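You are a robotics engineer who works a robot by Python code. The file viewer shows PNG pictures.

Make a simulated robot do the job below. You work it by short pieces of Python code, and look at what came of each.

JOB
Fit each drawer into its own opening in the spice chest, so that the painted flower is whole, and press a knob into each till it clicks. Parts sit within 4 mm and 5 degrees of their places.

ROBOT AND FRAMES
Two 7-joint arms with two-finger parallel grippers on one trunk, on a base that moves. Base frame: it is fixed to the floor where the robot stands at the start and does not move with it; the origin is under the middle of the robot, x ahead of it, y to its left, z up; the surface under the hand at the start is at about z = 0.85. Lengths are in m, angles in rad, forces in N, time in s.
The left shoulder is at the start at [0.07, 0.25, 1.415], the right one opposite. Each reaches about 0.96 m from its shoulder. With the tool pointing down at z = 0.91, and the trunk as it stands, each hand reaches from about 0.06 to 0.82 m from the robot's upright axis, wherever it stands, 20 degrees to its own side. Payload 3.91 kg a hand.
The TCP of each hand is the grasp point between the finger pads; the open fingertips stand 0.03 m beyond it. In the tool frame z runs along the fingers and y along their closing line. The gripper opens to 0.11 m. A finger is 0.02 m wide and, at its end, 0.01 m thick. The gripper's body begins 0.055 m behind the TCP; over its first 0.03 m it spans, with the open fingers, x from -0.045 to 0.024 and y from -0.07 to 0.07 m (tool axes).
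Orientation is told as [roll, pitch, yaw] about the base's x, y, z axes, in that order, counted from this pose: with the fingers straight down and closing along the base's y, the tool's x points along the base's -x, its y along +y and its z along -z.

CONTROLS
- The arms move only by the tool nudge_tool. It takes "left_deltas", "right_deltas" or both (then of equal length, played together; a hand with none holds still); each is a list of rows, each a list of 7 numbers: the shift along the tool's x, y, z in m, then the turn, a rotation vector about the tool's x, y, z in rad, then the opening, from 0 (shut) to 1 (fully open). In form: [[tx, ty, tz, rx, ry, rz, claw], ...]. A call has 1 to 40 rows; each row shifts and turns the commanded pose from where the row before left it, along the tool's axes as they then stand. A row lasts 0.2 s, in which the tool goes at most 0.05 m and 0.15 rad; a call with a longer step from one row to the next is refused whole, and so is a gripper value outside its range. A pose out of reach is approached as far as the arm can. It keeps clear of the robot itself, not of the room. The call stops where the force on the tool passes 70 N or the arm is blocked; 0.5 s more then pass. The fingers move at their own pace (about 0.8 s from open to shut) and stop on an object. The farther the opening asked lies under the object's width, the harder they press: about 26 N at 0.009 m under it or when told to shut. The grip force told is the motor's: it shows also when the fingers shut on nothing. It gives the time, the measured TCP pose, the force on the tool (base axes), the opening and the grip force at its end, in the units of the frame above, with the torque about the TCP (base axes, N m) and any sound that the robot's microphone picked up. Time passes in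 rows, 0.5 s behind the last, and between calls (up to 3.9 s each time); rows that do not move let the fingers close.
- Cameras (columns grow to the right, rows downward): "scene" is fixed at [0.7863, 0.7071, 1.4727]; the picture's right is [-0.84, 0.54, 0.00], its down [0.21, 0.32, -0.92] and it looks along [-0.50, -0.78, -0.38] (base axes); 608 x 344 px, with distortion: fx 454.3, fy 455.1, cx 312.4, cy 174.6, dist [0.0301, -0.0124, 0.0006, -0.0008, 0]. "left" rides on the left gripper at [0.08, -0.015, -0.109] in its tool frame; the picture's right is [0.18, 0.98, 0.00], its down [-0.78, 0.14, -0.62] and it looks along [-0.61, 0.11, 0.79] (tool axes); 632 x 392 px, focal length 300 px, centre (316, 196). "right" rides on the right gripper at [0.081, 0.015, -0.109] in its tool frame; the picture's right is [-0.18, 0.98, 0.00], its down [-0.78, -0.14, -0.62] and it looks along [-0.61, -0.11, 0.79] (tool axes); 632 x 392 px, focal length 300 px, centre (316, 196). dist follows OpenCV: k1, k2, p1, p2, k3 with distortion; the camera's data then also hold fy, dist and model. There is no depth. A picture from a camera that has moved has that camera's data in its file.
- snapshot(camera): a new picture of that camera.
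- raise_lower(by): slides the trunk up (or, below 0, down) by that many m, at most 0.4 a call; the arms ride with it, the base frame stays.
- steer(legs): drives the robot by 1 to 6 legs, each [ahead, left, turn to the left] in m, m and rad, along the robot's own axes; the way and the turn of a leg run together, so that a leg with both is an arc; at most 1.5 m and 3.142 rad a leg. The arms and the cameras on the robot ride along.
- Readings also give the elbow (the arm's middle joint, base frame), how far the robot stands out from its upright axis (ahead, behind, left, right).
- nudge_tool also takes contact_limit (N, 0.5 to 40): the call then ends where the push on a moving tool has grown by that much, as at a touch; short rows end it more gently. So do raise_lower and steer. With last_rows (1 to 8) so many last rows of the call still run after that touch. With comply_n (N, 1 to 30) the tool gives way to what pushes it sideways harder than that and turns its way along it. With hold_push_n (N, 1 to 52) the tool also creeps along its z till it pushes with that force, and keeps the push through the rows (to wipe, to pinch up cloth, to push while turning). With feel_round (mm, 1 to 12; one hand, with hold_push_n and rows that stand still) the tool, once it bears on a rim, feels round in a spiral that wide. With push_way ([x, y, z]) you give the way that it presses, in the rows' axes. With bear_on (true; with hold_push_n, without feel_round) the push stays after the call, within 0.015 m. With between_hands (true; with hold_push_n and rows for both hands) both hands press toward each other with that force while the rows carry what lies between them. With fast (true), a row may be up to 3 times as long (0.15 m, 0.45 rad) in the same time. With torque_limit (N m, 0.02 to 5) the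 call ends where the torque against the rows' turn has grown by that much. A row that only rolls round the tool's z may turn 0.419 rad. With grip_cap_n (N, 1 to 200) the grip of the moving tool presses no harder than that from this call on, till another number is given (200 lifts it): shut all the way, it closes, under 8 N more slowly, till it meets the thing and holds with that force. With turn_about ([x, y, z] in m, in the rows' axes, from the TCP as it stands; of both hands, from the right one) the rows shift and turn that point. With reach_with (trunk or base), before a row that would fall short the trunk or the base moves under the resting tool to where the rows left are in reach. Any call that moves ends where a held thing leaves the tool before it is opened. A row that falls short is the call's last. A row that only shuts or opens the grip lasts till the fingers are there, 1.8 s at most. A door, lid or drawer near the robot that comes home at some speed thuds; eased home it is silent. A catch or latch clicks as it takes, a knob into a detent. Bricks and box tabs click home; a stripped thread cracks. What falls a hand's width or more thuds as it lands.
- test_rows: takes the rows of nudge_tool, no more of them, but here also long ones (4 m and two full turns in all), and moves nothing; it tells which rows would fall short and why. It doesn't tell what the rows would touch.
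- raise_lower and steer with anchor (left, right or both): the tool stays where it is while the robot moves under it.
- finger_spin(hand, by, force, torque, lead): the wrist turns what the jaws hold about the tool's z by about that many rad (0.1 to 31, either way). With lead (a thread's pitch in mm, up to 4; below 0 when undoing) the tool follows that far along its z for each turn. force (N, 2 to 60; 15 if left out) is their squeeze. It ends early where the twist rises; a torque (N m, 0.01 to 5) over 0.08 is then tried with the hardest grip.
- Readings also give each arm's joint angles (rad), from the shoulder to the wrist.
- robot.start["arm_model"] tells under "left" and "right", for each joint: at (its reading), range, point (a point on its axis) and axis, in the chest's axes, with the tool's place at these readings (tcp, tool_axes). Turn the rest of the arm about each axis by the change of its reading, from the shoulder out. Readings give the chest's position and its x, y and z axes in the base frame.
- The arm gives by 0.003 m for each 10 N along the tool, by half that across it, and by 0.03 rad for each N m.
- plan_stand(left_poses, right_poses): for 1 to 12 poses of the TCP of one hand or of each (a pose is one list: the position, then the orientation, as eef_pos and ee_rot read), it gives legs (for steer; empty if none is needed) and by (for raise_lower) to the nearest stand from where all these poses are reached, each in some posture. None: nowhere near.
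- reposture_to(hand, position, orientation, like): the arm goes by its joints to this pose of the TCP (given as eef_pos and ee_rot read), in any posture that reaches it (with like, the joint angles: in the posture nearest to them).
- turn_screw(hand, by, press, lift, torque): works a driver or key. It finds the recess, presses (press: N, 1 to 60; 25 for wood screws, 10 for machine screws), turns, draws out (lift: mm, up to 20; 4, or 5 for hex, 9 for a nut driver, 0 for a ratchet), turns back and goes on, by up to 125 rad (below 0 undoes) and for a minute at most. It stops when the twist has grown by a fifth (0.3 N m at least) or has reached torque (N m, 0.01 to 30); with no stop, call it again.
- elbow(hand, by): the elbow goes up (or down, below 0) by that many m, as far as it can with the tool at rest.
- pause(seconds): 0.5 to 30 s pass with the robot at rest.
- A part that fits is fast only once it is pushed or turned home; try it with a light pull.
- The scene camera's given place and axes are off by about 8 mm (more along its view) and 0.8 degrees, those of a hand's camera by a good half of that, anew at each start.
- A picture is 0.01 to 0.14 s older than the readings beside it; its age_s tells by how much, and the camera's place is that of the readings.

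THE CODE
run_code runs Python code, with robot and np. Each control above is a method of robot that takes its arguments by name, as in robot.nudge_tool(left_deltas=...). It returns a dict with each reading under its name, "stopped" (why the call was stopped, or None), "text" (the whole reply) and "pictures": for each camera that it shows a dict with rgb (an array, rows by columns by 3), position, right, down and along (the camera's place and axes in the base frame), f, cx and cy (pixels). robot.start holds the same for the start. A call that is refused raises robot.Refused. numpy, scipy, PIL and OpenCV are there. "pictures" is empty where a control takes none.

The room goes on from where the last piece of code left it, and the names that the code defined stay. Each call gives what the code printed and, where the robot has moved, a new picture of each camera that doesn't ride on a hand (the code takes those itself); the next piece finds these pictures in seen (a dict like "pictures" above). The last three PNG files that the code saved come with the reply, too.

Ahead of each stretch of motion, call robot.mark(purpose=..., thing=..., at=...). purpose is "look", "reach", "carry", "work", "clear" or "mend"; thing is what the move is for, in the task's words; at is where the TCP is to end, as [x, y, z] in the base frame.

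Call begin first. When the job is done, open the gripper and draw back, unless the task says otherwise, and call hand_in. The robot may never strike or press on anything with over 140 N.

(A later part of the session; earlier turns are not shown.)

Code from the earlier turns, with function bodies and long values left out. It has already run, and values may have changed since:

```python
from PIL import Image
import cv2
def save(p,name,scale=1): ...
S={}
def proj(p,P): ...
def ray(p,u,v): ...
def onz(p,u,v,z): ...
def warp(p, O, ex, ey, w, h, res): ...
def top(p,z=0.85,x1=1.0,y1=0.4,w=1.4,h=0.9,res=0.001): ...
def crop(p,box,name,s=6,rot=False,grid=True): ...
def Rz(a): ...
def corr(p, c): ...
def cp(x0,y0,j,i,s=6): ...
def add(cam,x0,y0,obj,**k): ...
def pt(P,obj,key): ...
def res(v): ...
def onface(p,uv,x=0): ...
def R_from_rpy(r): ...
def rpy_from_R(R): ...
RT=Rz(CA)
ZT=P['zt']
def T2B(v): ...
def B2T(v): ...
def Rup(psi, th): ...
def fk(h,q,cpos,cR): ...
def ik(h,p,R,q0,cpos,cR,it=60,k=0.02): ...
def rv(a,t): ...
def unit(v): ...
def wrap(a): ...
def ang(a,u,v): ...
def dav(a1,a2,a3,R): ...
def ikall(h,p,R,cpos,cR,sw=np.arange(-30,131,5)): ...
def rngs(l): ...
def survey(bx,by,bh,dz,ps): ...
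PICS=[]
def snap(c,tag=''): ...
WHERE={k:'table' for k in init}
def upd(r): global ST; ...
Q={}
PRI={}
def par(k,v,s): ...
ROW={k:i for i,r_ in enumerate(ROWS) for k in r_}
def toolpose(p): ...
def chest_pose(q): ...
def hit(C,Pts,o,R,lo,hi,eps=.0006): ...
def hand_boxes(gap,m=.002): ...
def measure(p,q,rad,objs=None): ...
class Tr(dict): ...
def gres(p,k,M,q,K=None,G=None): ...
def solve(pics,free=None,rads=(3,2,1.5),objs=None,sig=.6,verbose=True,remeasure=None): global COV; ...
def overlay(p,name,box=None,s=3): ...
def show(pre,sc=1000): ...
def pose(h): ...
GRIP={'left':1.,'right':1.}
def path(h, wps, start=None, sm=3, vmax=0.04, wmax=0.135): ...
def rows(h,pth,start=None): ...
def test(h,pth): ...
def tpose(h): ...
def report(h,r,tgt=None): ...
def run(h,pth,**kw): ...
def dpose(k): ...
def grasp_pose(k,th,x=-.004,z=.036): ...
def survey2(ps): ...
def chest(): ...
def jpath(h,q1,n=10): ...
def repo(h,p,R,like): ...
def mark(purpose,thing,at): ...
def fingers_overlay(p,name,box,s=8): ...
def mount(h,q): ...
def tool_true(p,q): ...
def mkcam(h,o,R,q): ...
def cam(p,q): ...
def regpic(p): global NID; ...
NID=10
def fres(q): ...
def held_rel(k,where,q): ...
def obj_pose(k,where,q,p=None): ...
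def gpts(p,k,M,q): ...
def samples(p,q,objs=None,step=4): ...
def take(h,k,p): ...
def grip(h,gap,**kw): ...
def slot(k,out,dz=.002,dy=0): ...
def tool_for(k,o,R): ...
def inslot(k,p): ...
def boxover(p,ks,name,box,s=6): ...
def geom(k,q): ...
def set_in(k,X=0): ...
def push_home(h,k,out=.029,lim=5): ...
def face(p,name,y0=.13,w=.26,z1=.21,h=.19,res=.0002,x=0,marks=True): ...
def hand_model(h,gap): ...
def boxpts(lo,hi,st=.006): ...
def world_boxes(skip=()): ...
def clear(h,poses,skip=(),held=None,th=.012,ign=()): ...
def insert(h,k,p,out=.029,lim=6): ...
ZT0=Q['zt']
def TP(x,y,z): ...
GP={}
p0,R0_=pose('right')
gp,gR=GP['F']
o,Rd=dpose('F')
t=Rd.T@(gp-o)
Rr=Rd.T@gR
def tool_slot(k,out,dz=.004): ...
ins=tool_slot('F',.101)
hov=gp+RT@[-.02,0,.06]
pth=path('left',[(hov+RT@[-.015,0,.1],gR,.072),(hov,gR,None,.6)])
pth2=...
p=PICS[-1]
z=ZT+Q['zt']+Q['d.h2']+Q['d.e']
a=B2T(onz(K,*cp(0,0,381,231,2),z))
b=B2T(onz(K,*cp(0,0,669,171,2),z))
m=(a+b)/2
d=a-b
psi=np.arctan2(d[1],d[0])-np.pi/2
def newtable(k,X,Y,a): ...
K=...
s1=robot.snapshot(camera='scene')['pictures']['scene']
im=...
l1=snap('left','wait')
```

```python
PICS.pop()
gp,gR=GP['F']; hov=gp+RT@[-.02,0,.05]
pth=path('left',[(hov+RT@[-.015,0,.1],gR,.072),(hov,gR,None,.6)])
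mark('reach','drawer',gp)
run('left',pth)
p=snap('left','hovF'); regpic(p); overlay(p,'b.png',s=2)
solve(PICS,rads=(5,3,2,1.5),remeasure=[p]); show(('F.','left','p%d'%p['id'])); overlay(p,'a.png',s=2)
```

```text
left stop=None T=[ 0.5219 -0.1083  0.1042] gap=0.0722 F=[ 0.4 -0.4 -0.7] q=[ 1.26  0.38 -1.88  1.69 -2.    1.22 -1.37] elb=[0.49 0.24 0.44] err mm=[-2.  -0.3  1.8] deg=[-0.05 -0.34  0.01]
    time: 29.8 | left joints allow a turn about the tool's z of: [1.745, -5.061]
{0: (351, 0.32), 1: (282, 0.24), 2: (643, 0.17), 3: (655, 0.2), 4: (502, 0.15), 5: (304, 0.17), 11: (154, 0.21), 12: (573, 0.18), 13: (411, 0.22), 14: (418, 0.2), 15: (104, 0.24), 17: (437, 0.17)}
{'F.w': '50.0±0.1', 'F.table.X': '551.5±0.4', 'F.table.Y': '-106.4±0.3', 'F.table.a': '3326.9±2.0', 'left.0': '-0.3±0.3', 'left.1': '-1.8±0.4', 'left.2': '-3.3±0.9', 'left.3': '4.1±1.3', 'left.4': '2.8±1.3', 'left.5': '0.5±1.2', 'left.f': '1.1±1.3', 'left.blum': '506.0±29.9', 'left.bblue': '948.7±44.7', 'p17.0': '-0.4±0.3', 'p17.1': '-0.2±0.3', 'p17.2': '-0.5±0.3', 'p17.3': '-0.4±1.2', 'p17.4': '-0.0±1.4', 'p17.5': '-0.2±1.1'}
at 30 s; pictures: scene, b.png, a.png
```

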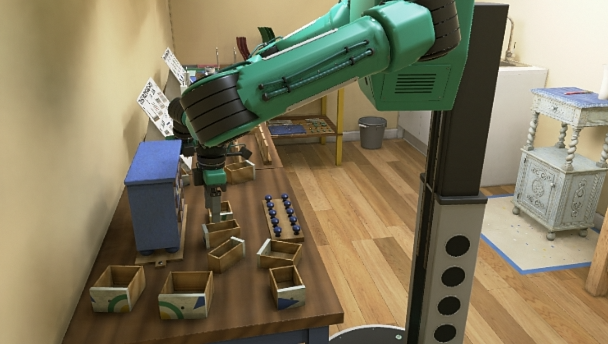

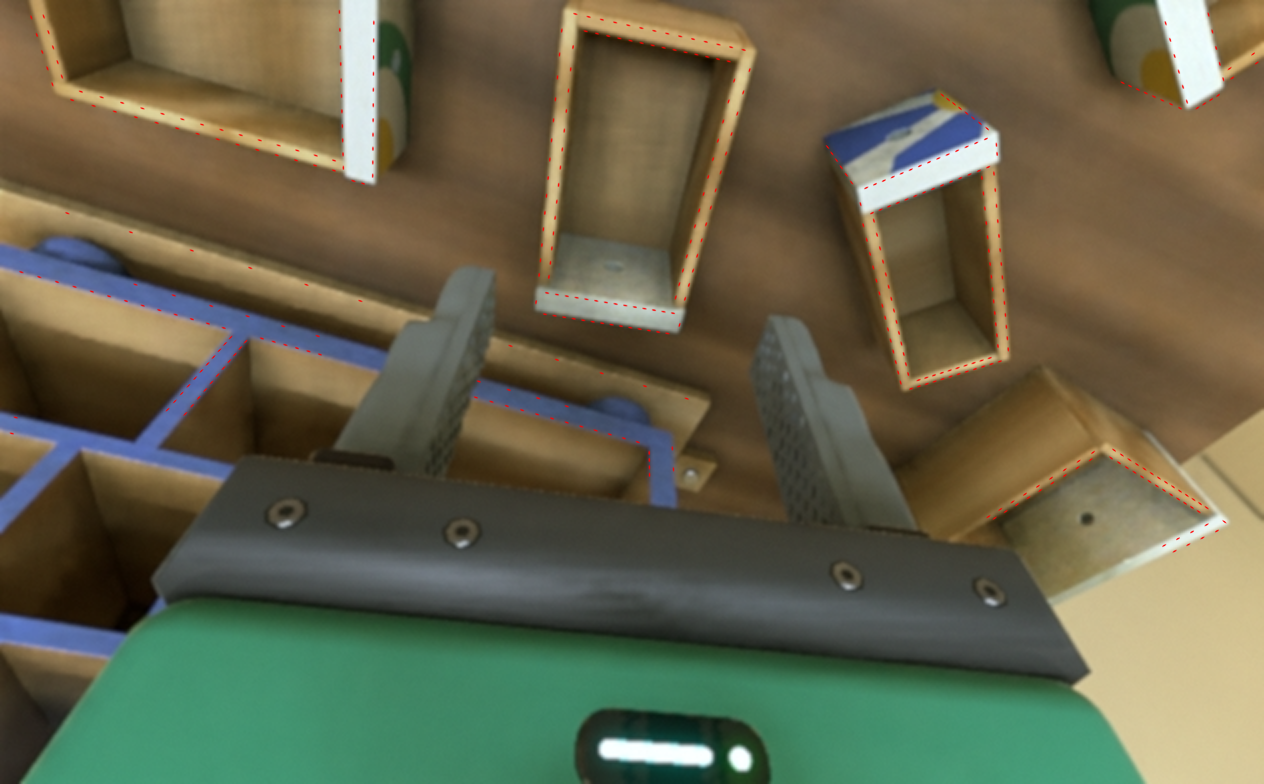

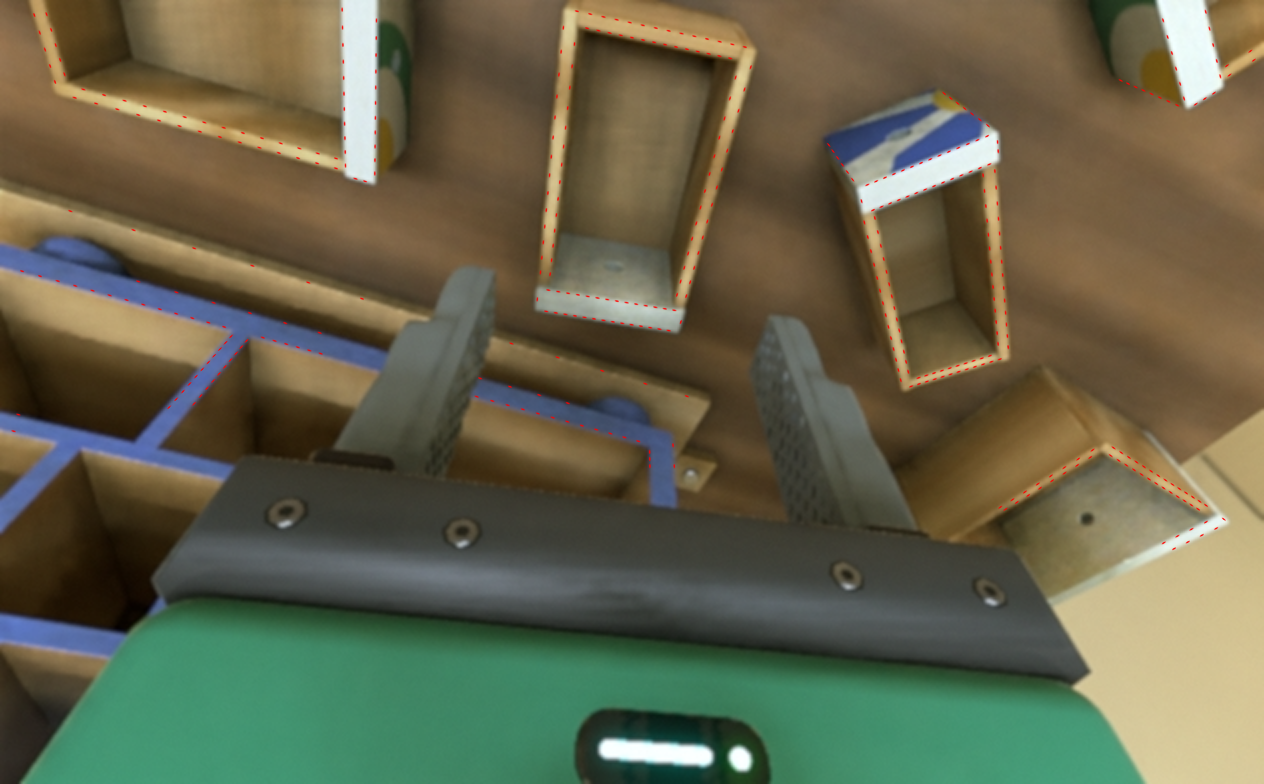

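```python
def runs(h,wps,st_=None,sm=2,**kw):
    pth=path(h,wps,start=st_,sm=sm)
    r=upd(robot.nudge_tool(**{h+'_deltas':rows(h,pth,st_)},**kw)); GRIP[h]=pth[-1][2]; report(h,r,pth[-1]); return r
def ingrip(k,p):
    o,Rd=dpose(k); tp,tR=tool_true(p,Q); y=Rd.T@tR[:,1]; y=y*np.sign(y[1])
    print('tcp in drawer mm',(Rd.T@(tp-o)*1000).round(1),'yaw err deg %.2f roll %.2f'%(np.degrees(-y[0]),np.degrees(y[2])))
def fitpic(p,rads=(4,3,2,1.5)): solve(PICS,rads=rads,remeasure=[p],verbose=False); r=np.concatenate([gres(p,k,M,Q) for k,M in p['M'].items()]); print(p['tag'],{k:len(M) for k,M in p['M'].items()},'res %.2f'%(np.median(np.abs(r))*1.48),'dp',np.array([Q['p%d.%d'%(p['id'],i)] for i in range(6)]).round(4)*1000)
GP['F']=grasp_pose('F',-3,x=.008,z=.06); gp,gR=GP['F']
mark('reach','drawer',gp)
runs('left',[(gp+RT@[-.002,0,.02],gR,None,.5),(gp,gR,None,.35)],tool_true(PICS[-1],Q))
p=snap('left','preF'); fitpic(p); ingrip('F',p); overlay(p,'a.png',s=2)
```

```text
left stop=None T=[ 0.5428 -0.1075  0.0513] gap=0.0722 F=[-0.1 -0.6 -0.6] q=[ 1.19  0.34 -1.89  1.53 -2.    1.14 -1.46] elb=[0.48 0.22 0.41] err mm=[-0.9  0.3 -1.1] deg=[ 0.17  0.34 -0.1 ]
    time: 31.5 | left joints allow a turn about the tool's z of: [1.571, -5.061]
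preF {'B': 9, 'E': 130, 'F': 87, 'G': 43, 'c': 34} res 0.23 dp [ 0.2 -0.2 -0.5 -0.6 -0.4 -0.5]
tcp in drawer mm [ 8.7 -0.2 59.5] yaw err deg -0.07 roll -0.28
at 31 s; pictures: scene, a.png
```

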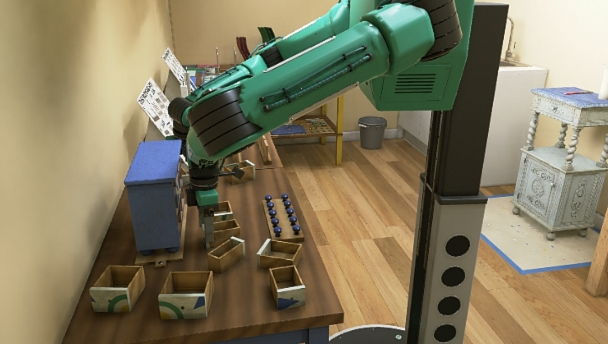

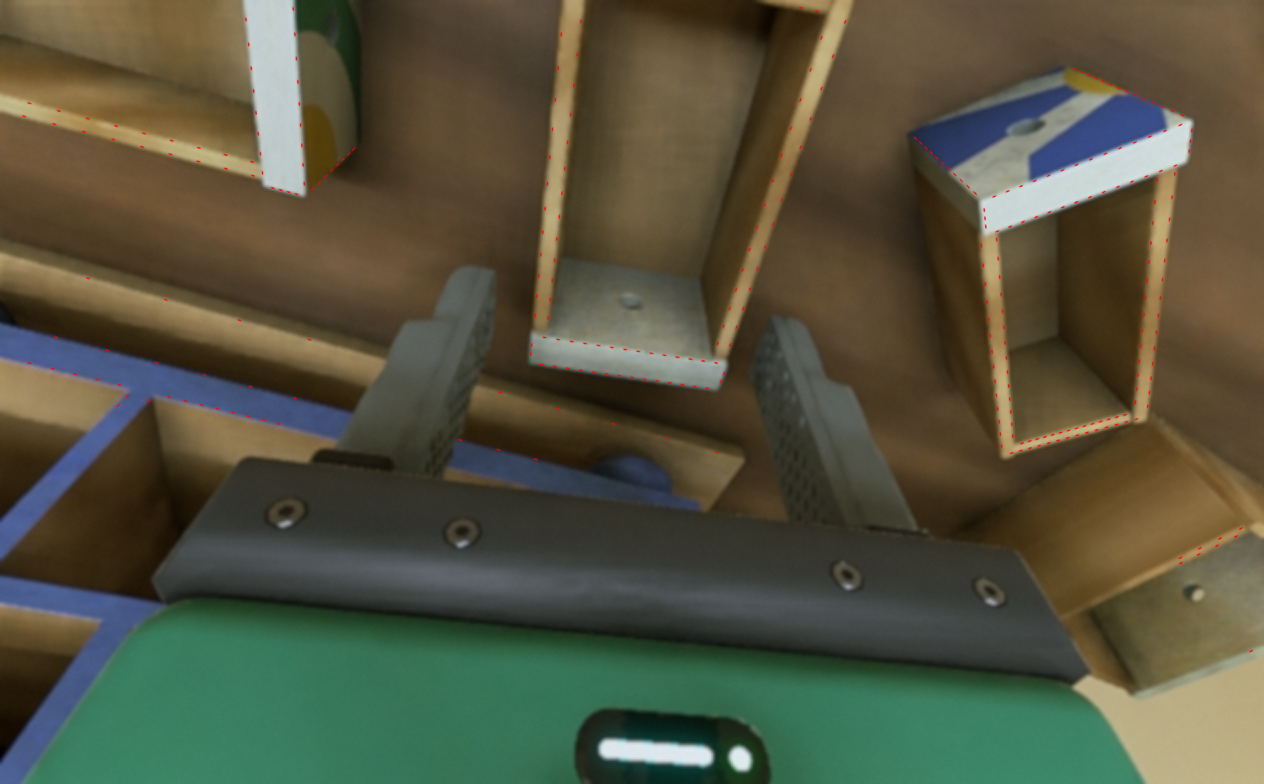

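```python
pre=PICS[-1]
grip('left',Q['F.w']-.010); take('left','F',pre)
a=tool_for('F',*slot('F',.089+.012,.004)); p0,R0_=pose('left')
wps=[(p0+RT@[-.008,0,.03],R0_,None,.6),(p0+RT@[-.025,0,.065],R0_,None),(TP(.48,-.1,.168),Rup(275,-3),None),(a[0]+RT@[-.012,0,.002],a[1],None),(*a,None,.3)]
pth=path('left',wps); clear('left',pth,held='F',th=.015); t=test('left',pth); print(t)
if t.startswith('every'):
    mark('carry','drawer',tool_for('F',*slot('F',.038))[0])
    run('left',pth)
    p=snap('left','insF'); fitpic(p); inslot('F',p); show('F.held'); overlay(p,'a.png',s=2)
```

```text
left stop=None T=[ 0.5432 -0.107   0.0513] gap=0.0501 F=[-0.4 -0.   0.9] q=[ 1.19  0.34 -1.89  1.52 -2.    1.14 -1.46] elb=[0.48 0.22 0.41]
    time: 32.0 | left joints allow a turn about the tool's z of: [1.571, -5.061]
    grip force 25.1
clearance {('wrist', 'chest'): (np.float64(6.5), 0), ('held', 'table'): (np.float64(4.1), 0), ('held', 'chest'): (np.float64(12.3), 28)} of 29
every row is in reach
left stop=None T=[ 0.518  -0.0943  0.1569] gap=0.0501 F=[-0.1 -0.6 -0.4] q=[ 1.    0.46 -1.41  1.76 -2.04  1.56  1.4 ] elb=[0.44 0.27 0.36] err mm=[ 1.9 -0.7 -0. ] deg=[-0.29  0.01 -0.14]
    time: 38.2 | left joints allow a turn about the tool's z of: [4.538, -1.92]
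insF {'B': 9, 'C': 68, 'D': 46, 'E': 89, 'F': 55, 'G': 114} res 0.22 dp [ 0.8  0.2  0.  -0.3 -1.2 -0.7]
F front [-97.4  -0.5   3.4] back [-8.1 -0.8  3.3] rpy deg [-0.37  0.03 -0.19]
{'F.held1.x': '0.5±0.6', 'F.held1.y': '0.3±0.3', 'F.held1.z': '-0.1±0.4', 'F.held1.r': '-0.5±3.5', 'F.held1.p': '-1.1±5.3', 'F.held1.a': '0.2±3.5'}
at 38 s; pictures: scene, a.png
```

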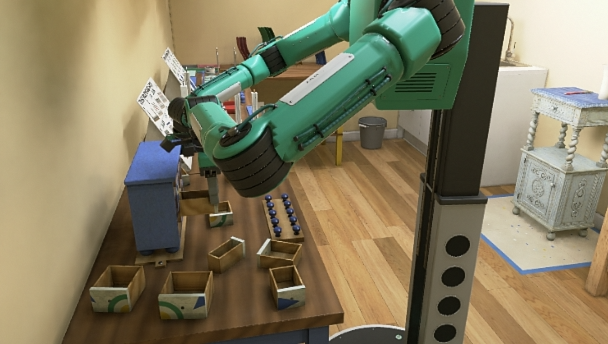

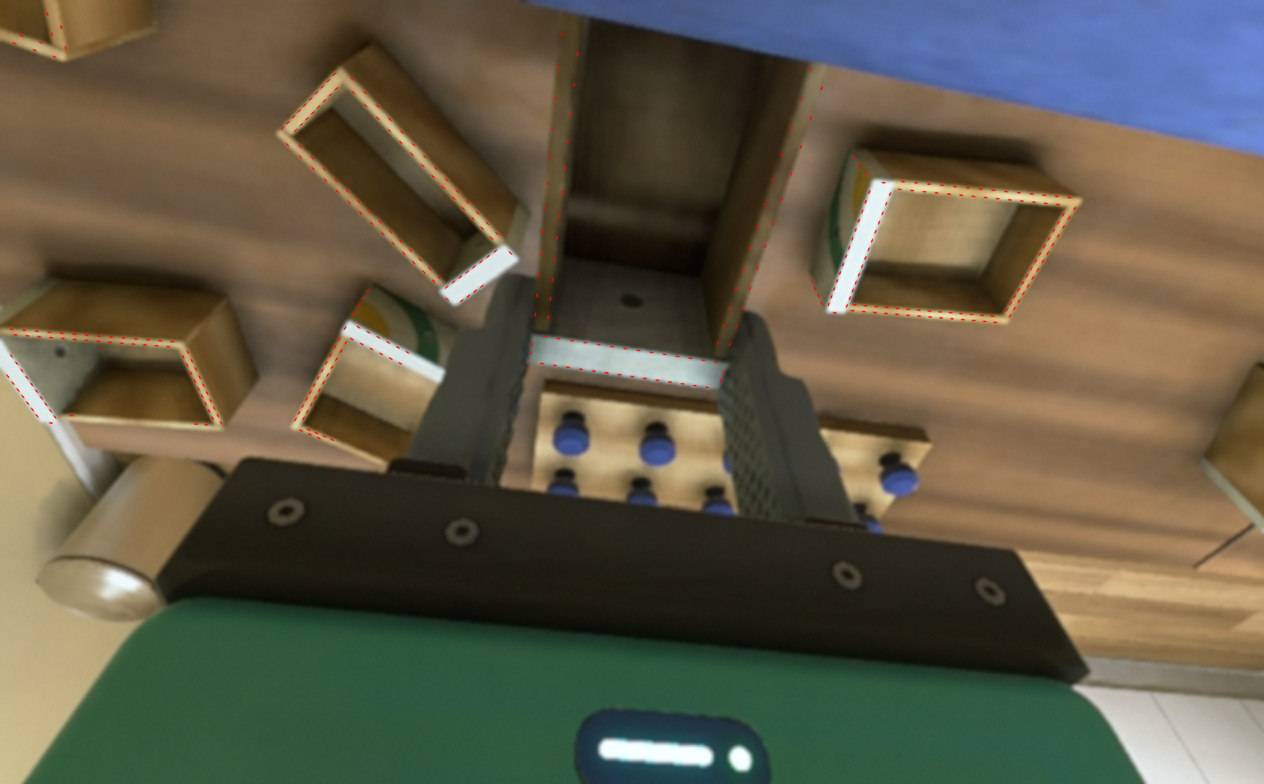

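```python
p=PICS[-1]; K=cam(p,Q); o,R=chest_pose(Q)
print([ (R.T@(onz(K,*cp(0,0,j,i,2),o[2]+Q['c.H']-.002)-o)).round(4) for j,i in [(590,16),(830,66),(1200,143)]],Q['c.H'])
c=tool_for('F',*slot('F',.038,.003)); clear('left',[(*c,.05/.11)],th=.015)
def insert(h,k,p,out=.029,lim=6):
    st_=tool_true(p,Q); o,R=obj_pose(k,WHERE[k],Q,p); so,sR=slot(k,0,0); d0=-(sR.T@(o-so))[0]
    a=tool_for(k,*slot(k,max(.089+.005,d0-.004),.004)); b=tool_for(k,*slot(k,.075,.004)); c=tool_for(k,*slot(k,out,.003))
    pth=[(*a,GRIP[h])]+path(h,[(*b,None,.12),(*c,None,.12)],start=a,sm=1)
    mark('carry','drawer',c[0])
    r=upd(robot.nudge_tool(**{h+'_deltas':rows(h,pth,st_)},contact_limit=lim)); report(h,r,c); return r
r=insert('left','F',p,out=.039)
p=snap('scene'); PICS.pop(); crop(p,(130,110,290,260),'a.png',6)
```

```text
[array([-0.0089,  0.1113,  0.2115]), array([-0.0089,  0.0896,  0.2115]), array([-0.0089,  0.0514,  0.2115])] 0.21353687161573365
clearance {('body', 'chest'): (np.float64(4.5), 0), ('finger', 'chest'): (np.float64(8.1), 0)} of 1
left stop=None T=[ 0.5757 -0.0932  0.1554] gap=0.0501 F=[ 0.6 -0.8  0.6] q=[ 1.04  0.43 -1.39  1.6  -2.02  1.54  1.27] elb=[0.45 0.26 0.37] err mm=[-1.6  0.6 -1.3] deg=[ 0.08 -0.45  0.16]
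    time: 41.4 | left joints allow a turn about the tool's z of: [4.363, -2.269]
at 41 s; pictures: scene, a.png
```

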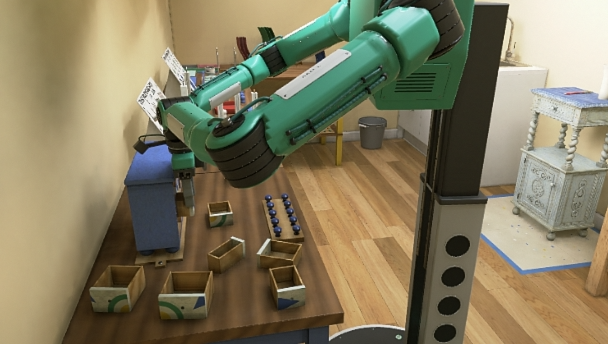

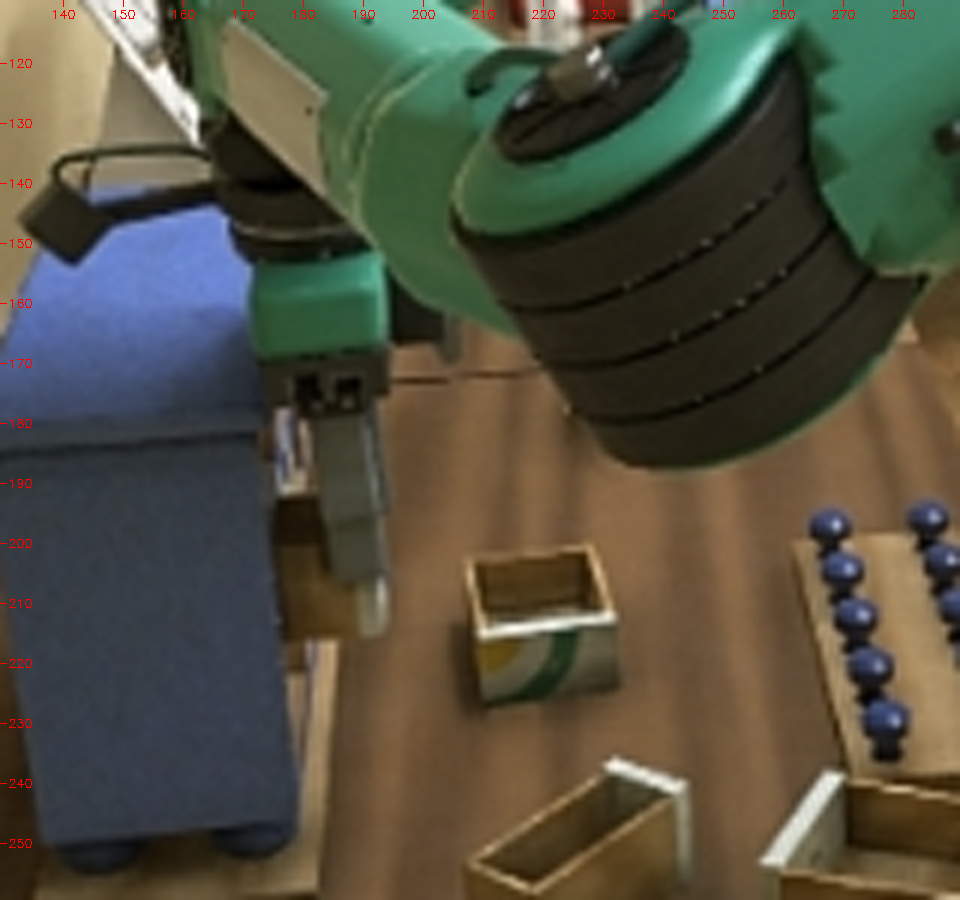

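```python
def push_home(h,k,out=.029,th=None,lim=5,gapb=.005):
    p0,R0_=pose(h); w=Q[k+'.w']; o,Rc=slot(k,0,0); ex=Rc[:,0]
    R1=R0_ if th is None else Rc@RT.T@Rup(0,th)
    tipv=R1@[.01,0,.03]; zm=(Q['d.h%d'%ROW[k]]+.005)/2
    back=o+Rc@[-out-gapb,0,zm]-tipv
    end=back+ex*(gapb+out+.004)
    g0=GRIP[h]; GRIP[h]=(w+.008)/.11
    pth=[(p0,R0_,GRIP[h])]+path(h,[(back,R1,None,.4 if th is None else .7)],sm=1)+[(back,R1,max(0,w-.028)/.11)]
    clear(h,pth+[(end-ex*.004,R1,pth[-1][2])],th=.008)
    t=robot.test_rows(**{h+'_deltas':rows(h,pth+[(end,R1,pth[-1][2])])})['text']
    if not t.startswith('every'): print(t); GRIP[h]=g0; return
    mark('clear','drawer',back)
    r=run(h,pth); set_in(k)
    if r['stopped']: return r
    mark('work','drawer',end-ex*.004)
    p1,R2=pose(h)
    r=run(h,path(h,[(p1+ex*((end-p1)@ex),R2,None,.12)],sm=1),contact_limit=lim)
    print('tip beyond face mm',((pose(h)[0]+tipv-o)@ex)*1000)
    return r
r=push_home('left','F',out=.04,th=30,gapb=.009)
p=snap('left','homeF'); regpic(p); overlay(p,'a.png',s=2)
```

```text
clearance {('body', 'chest'): (np.float64(3.5), 0), ('finger', 'chest'): (np.float64(0.3), 8)} of 9
left stop=None T=[ 0.5354 -0.0938  0.1398] gap=0.0222 F=[ 0.1  0.6 -0.8] q=[ 0.98  0.47 -1.6   1.91 -2.7   1.51  1.66] elb=[0.43 0.27 0.35] err mm=[ 0.1 -0.1  1.7] deg=[0.1  0.03 0.25]
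    time: 44.2 | left joints allow a turn about the tool's z of: [5.411, -1.571]
left stop=stopped in row 13 (left hand): the force on the tool changed by as much as was asked; the commanded pose now lies on the row's line, as far along as the tool got T=[ 0.5848 -0.0943  0.1408] gap=0.0222 F=[-1.2 -0.1 -0.2] q=[ 1.02  0.46 -1.57  1.79 -2.64  1.43  1.58] elb=[0.44 0.27 0.36] err mm=[-3.5 -0.5  1. ] deg=[ 0.1   0.29 -0.  ]
    time: 47.7 | left joints allow a turn about the tool's z of: [5.236, -1.745] | stopped in row 13 (left hand): the force on the tool changed by as much as was asked; the commanded pose now lies on the row's line, as far along as the tool got
tip beyond face mm 0.4630913439824957
at 48 s; pictures: scene, a.png
```

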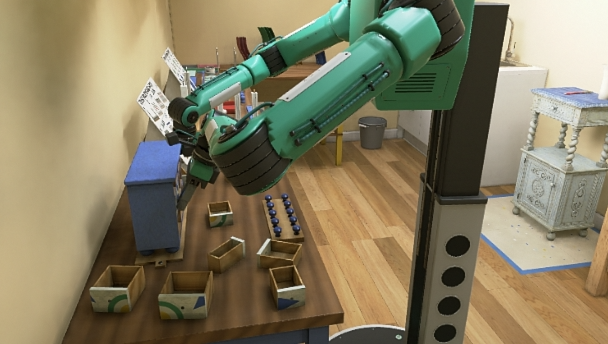

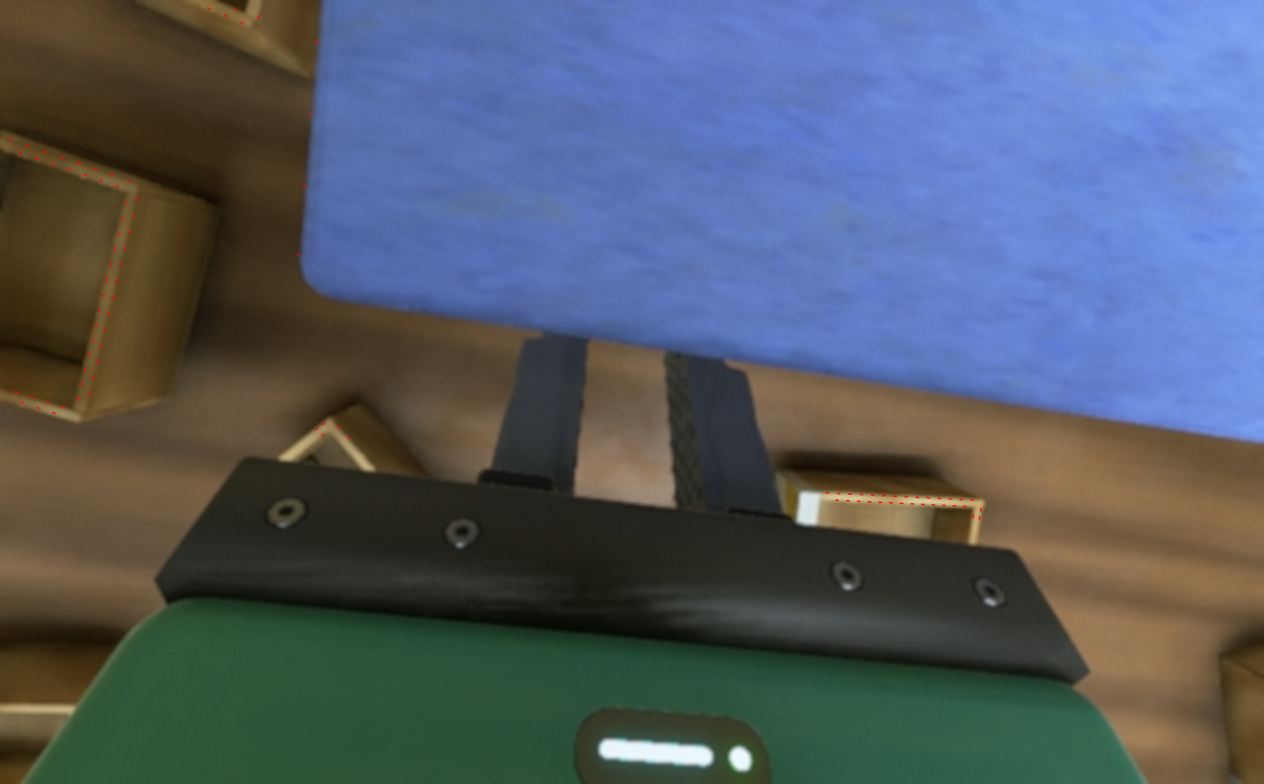

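```python
PICS.pop()
def reach(h,k,wps,th,x,z,hovv=(-.012,0,.055),gap=None,go=True):
    GP[k]=grasp_pose(k,th,x=x,z=z); gp,gR=GP[k]; o,Rd=dpose(k); gap=gap or min(.11,Q[k+'.w']+.022)
    hov=gp+Rd@hovv
    pth=path(h,wps+[(hov,gR,gap,.8)])
    clear(h,pth,th=.015); clear(h,[(gp,gR,gap/.11)],skip=k,th=.015); t=test(h,pth+[(gp,gR,gap/.11)]) if len(pth)<40 else 'long %d'%len(pth); print(t)
    if not go or not t.startswith('every'): return
    mark('reach','drawer',gp); run(h,pth)
    p=snap(h,'hov'+k); fitpic(p,(5,3,2,1.5)); overlay(p,'a.png',s=2); show(k+'.'+WHERE[k])
p0,R0_=pose('left')
reach('left','G',[(p0+RT@[-.04,0,0],R0_,None,.6),(TP(.5,-.14,.125),Rup(-50,30),.07)],30,-.001,.038)
```

```text
clearance {('finger', 'chest'): (np.float64(4.8), 0)} of 16
clearance {('finger', 'table'): (np.float64(7.0), 0)} of 1
every row is in reach
left stop=None T=[ 0.5038 -0.1776  0.083 ] gap=0.0837 F=[0.1 0.5 0.8] q=[ 1.3   0.38 -2.06  1.69 -2.08  0.51  0.22] elb=[0.49 0.23 0.45] err mm=[ 0.8  1.3 -2.5] deg=[-0.31  0.02 -0.39]
    time: 51.9 | left joints allow a turn about the tool's z of: [4.363, -3.84]
hovG {'G': 116, 'c': 117} res 0.22 dp [ 0.2 -0.2 -0.5  0.3  0.7 -0.3]
{'G.table.X': '504.0±0.2', 'G.table.Y': '-191.9±0.2', 'G.table.a': '-1488.4±1.4'}
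at 52 s; pictures: scene, a.png
```

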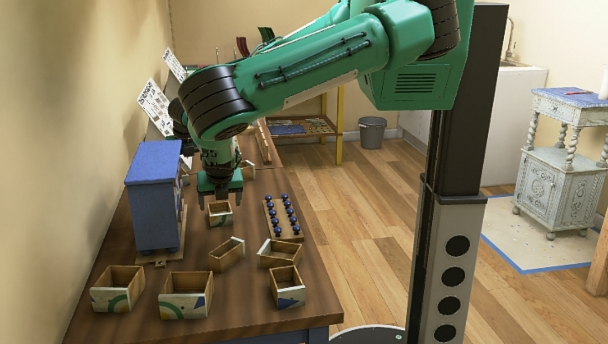

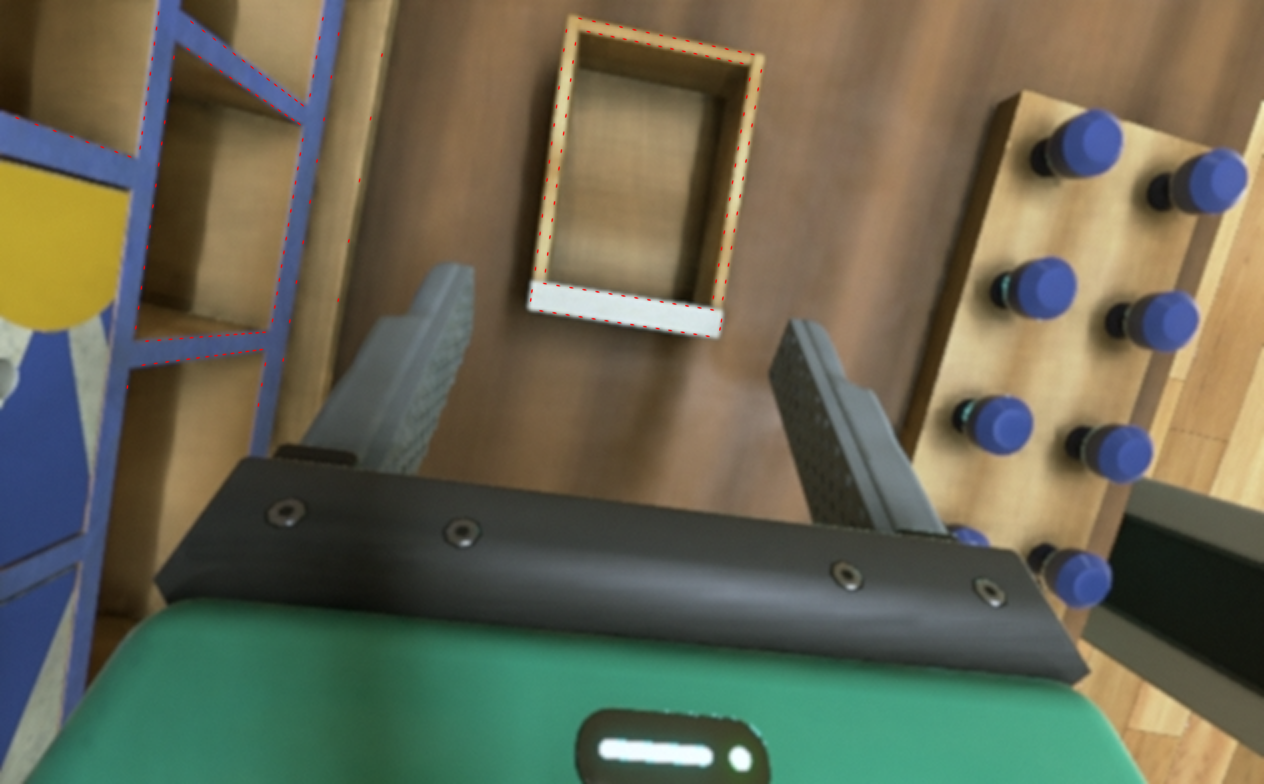

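```python
def descend(h,k,th,x,z):
    GP[k]=grasp_pose(k,th,x=x,z=z); gp,gR=GP[k]; o,Rd=dpose(k)
    mark('reach','drawer',gp)
    runs(h,[(gp+Rd@[-.003,0,.02],gR,None,.5),(gp,gR,None,.35)],tool_true(PICS[-1],Q))
    p=snap(h,'pre'+k); fitpic(p); ingrip(k,p); overlay(p,'b.png',s=1)
    o,Rd=dpose(k); tp,tR=tool_true(p,Q); y=Rd.T@tR[:,1]
    r=gres(p,k,p['M'][k],Q) if k in p['M'] else np.array([9])
    return abs((Rd.T@(tp-o))[1])<.0018 and abs(y[0])<.015 and len(r)>45 and np.median(np.abs(r))<.35
def carry(h,k,mids,out=.029,go=True,lift=.035,pre_d=.014):
    a=tool_for(k,*slot(k,.089+pre_d,.004)); p0,R0_=pose(h)
    wps=[(p0+[0,0,lift],R0_,None,.6)]+mids+[(a[0]+RT@[-.015,0,.002],a[1],None),(*a,None,.3)]
    pth=path(h,wps); clear(h,pth,held=k,th=.015)
    c=tool_for(k,*slot(k,out,.003)); t=test(h,pth+[(*c,GRIP[h])]); print(len(pth),t)
    if not go or not t.startswith('every'): return
    mark('carry','drawer',c[0]); run(h,pth)
    p=snap(h,'ins'+k); fitpic(p); inslot(k,p); show(k+'.'+WHERE[k]); overlay(p,'a.png',s=2)
if descend('left','G',30,-.001,.038):
    grip('left',Q['G.w']-.010); take('left','G',PICS[-1])
    carry('left','G',[(TP(.485,-.15,.14),Rup(-55,30),None)],out=.027)
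```

```text
left stop=None T=[ 0.5045 -0.1911  0.0319] gap=0.0837 F=[-0.4 -0.5 -0.8] q=[ 1.21  0.3  -2.08  1.54 -2.1   0.46  0.21] elb=[0.48 0.21 0.41] err mm=[ 0.6 -0.2  1.5] deg=[ 0.27 -0.03  0.15]
    time: 53.7 | left joints allow a turn about the tool's z of: [4.363, -4.014]
preG {'G': 102, 'c': 54} res 0.26 dp [ 0.4 -0.2  1.  -1.5  0.9 -1.2]
tcp in drawer mm [-0.   0.6 38.3] yaw err deg 0.13 roll -0.01
left stop=None T=[ 0.506  -0.1905  0.0293] gap=0.0619 F=[ 0.4 -0.1  1. ] q=[ 1.21  0.3  -2.08  1.54 -2.1   0.46  0.21] elb=[0.48 0.21 0.41]
    time: 54.3 | left joints allow a turn about the tool's z of: [4.363, -4.014]
    grip force 26.1
clearance {('finger', 'table'): (np.float64(10.7), 0), ('held', 'table'): (np.float64(3.2), 0), ('held', 'chest'): (np.float64(10.5), 16)} of 17
17 every row is in reach
left stop=None T=[ 0.502  -0.0996  0.1914] gap=0.0619 F=[-0.2 -0.2 -1.6] q=[ 1.01  0.46 -1.57  2.06 -2.65  1.66  1.71] elb=[0.44 0.27 0.36] err mm=[-2.9  0.1  1.8] deg=[-0.23 -0.24  0.25]
    time: 58.0 | left joints allow a turn about the tool's z of: [5.585, -1.571]
insG {'B': 49, 'E': 44, 'G': 77, 'J': 23, 'c': 254} res 0.34 dp [ 0.1  0.6  0.2  0.4 -0.6  1.2]
G front [-105.    -0.4    5.4] back [-15.8  -0.7   5.4] rpy deg [-0.23 -0.03 -0.2 ]
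{'G.held2.x': '0.8±0.4', 'G.held2.y': '0.2±0.3', 'G.held2.z': '0.1±0.3', 'G.held2.r': '-0.4±3.8', 'G.held2.p': '3.0±4.2', 'G.held2.a': '-7.2±2.4'}
at 58 s; pictures: scene, b.png, a.png
```

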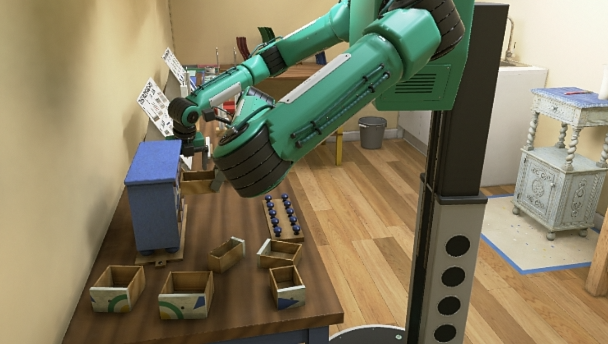

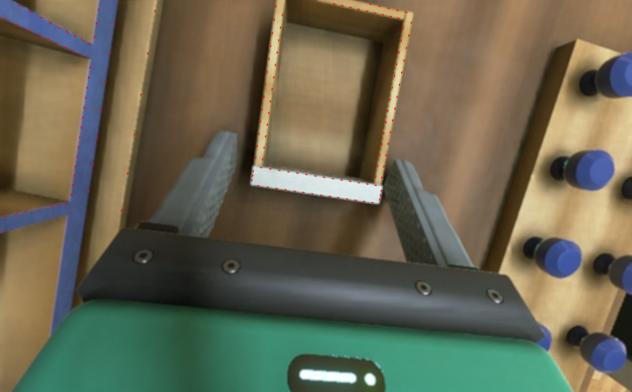

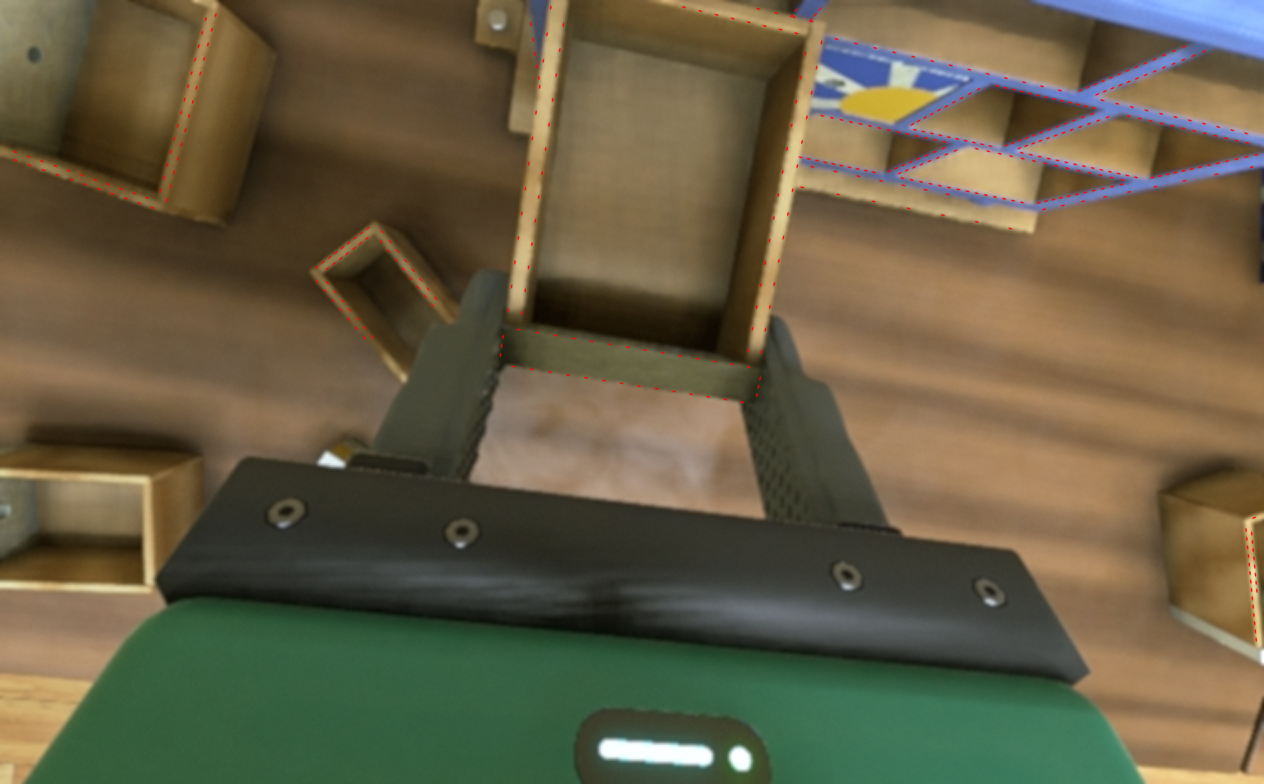

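```python
for n in list(PRI):
    if n[0]=='p' and n[-2]=='.' and n[-1] in '012': PRI[n]=(0,.0008)
_reg=regpic
def regpic(p):
    new='id' not in p; _reg(p)
    if new and p['cam']!='scene':
        for i in range(3): par('p%d.%d'%(p['id'],i),0,.0008)
p=PICS[-1]; fitpic(p,(2,1.5)); inslot('G',p)
r=insert('left','G',p,out=.028)
if not r['stopped']:
    r=push_home('left','G',out=.029)
```

```text
insG {'B': 49, 'E': 44, 'G': 77, 'J': 23, 'c': 254} res 0.34 dp [ 0.3  0.7  0.3  0.5 -0.7  1.2]
G front [-104.9   -0.5    5.5] back [-15.7  -0.8   5.5] rpy deg [-0.23 -0.   -0.19]
left stop=None T=[ 0.5791 -0.0992  0.1887] gap=0.0619 F=[-0.3 -1.7 -0.6] q=[ 1.06  0.46 -1.53  1.87 -2.59  1.52  1.58] elb=[0.45 0.27 0.38] err mm=[-0.2  0.5  0.3] deg=[ 0.15 -0.04 -0.17]
    time: 62.0 | left joints allow a turn about the tool's z of: [5.236, -1.745]
clearance {('finger', 'chest'): (np.float64(0.1), 5)} of 6
left stop=None T=[ 0.5494 -0.1017  0.1862] gap=0.0340 F=[ 0.6 -1.3  0. ] q=[ 1.05  0.46 -1.55  1.94 -2.61  1.57  1.63] elb=[0.45 0.27 0.38] err mm=[-1.  -1.9 -0.5] deg=[-0.    0.11 -0.11]
    time: 64.2 | left joints allow a turn about the tool's z of: [5.411, -1.571]
left stop=stopped in row 10 (left hand): the force on the tool changed by as much as was asked; the commanded pose now lies on the row's line, as far along as the tool got T=[ 0.5842 -0.0988  0.1844] gap=0.0340 F=[-1.  -0.9 -0.8] q=[ 1.06  0.46 -1.53  1.85 -2.58  1.51  1.57] elb=[0.45 0.27 0.38] err mm=[-4.2  2.9 -1.8] deg=[-0.  0.  0.]
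    time: 66.8 | left joints allow a turn about the tool's z of: [5.236, -1.745] | stopped in row 10 (left hand): the force on the tool changed by as much as was asked; the commanded pose now lies on the row's line, as far along as the tool got
tip beyond face mm -0.1867690578269973
at 67 s; pictures: scene
```

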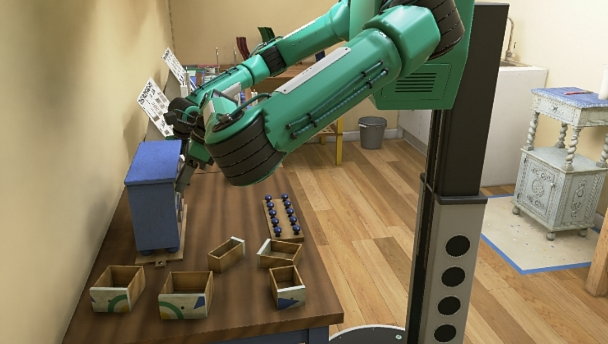

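```python
p0,R0_=pose('left')
reach('left','C',[(p0+RT@[-.04,0,0],R0_,None,.6),(TP(.42,.12,.14),Rup(-65,33),.075)],33,-.002,.039)
```

```text
clearance {('finger', 'chest'): (np.float64(5.2), 0)} of 17
clearance {('finger', 'table'): (np.float64(8.4), 0)} of 1
every row is in reach
left stop=None T=[0.3718 0.1978 0.0867] gap=0.0791 F=[ 0.6 -0.3 -0.2] q=[ 1.15  1.4  -2.15  2.09 -1.66  0.31 -0.9 ] elb=[0.24 0.53 0.51] err mm=[ 0.9 -2.6  0.2] deg=[-0.17 -0.01  0.22]
    time: 71.1 | left joints allow a turn about the tool's z of: [2.094, -3.84]
hovC {'B': 12, 'C': 116} res 0.21 dp [ 0.6  1.1 -0.5 -0.3  0.7 -0.1]
{'C.table.X': '372.4±0.4', 'C.table.Y': '186.7±0.4', 'C.table.a': '-1497.5±2.5'}
at 71 s; pictures: scene, a.png
```

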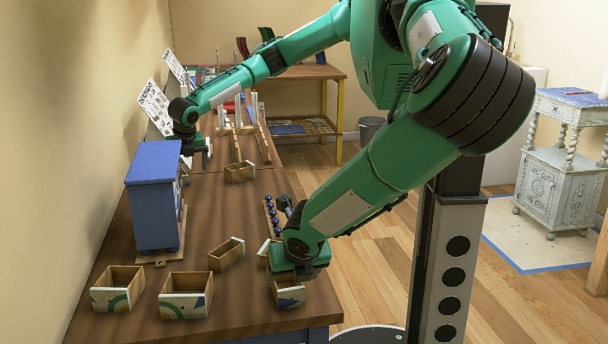

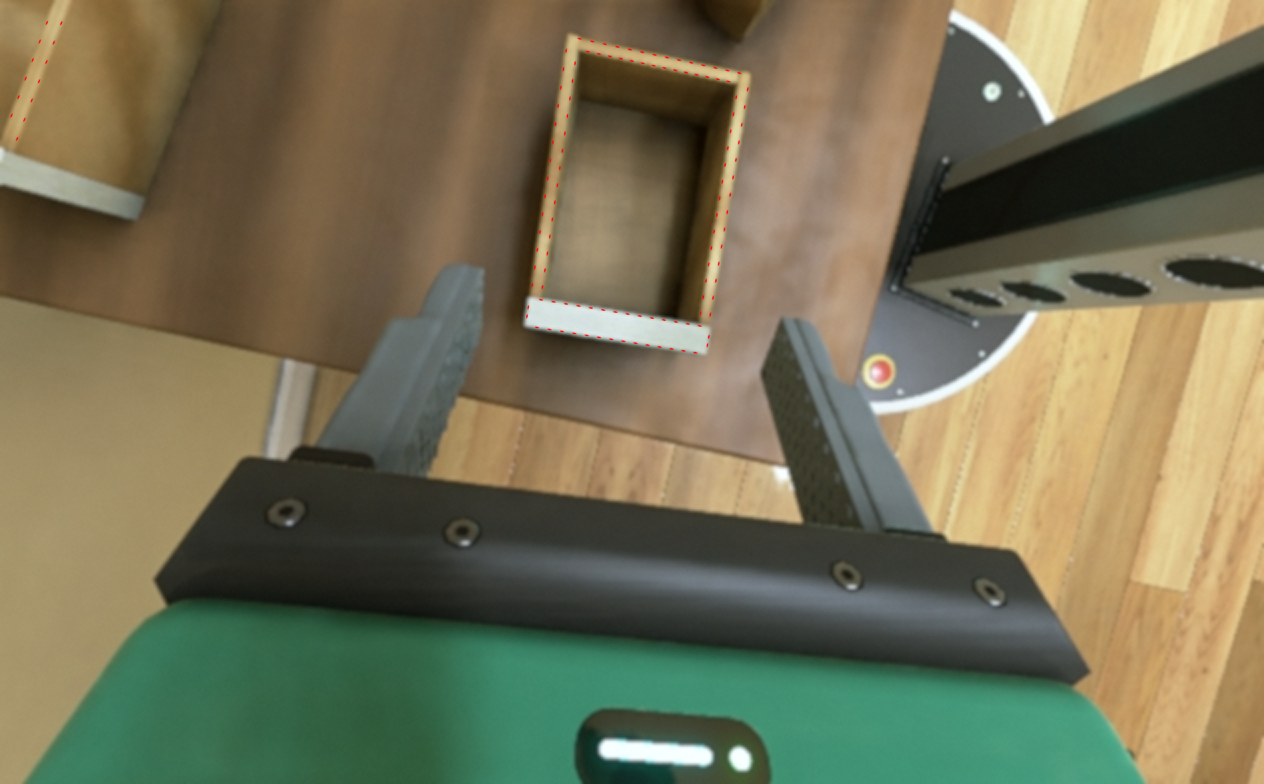

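```python
p=snap('right','hovH2'); fitpic(p); show('H.'+WHERE['H'])
a=grasp_pose('H',25,x=.001,z=.039); clear('right',[(*a,GRIP['right'])],skip='H',th=.03)
if len(p['M'].get('H',[]))>45:
    o,Rd=dpose('H'); gp,gR=a; GP['H']=a
    mark('reach','drawer',gp)
    runs('right',[(gp+Rd@[-.008,0,.035],gR,None,.6),(gp,gR,None,.35)],tool_true(p,Q))
    p=snap('right','preH'); fitpic(p); ingrip('H',p); overlay(p,'b.png',s=2)
```

```text
hovH2 {'H': 61, 'J': 43} res 0.19 dp [ 0.1  0.3 -0.6 -0.4  0.4  0.3]
{'H.table15.X': '641.3±0.4', 'H.table15.Y': '-487.1±0.4', 'H.table15.a': '-1268.1±2.2'}
clearance {('wrist', 'chest'): (np.float64(14.5), 0), ('finger', 'table'): (np.float64(7.6), 0)} of 1
right stop=None T=[ 0.6413 -0.4902  0.0306] gap=0.1070 F=[-1.2 -0.8 -0.4] q=[ 0.99  0.53 -1.52  1.12  0.76 -1.27 -1.19] elb=[ 0.31 -0.56  0.37] err mm=[-0.3 -2.2 -0.8] deg=[ 0.26 -0.19 -0.12]
    time: 73.7 | right joints allow a turn about the tool's z of: [5.061, -1.92]
preH {'H': 85} res 0.20 dp [-1.   0.1 -0.7 -0.3 -0.4  0.6]
tcp in drawer mm [ 1.3 -1.1 38.6] yaw err deg -0.16 roll 0.22
at 74 s; pictures: scene, b.png
```

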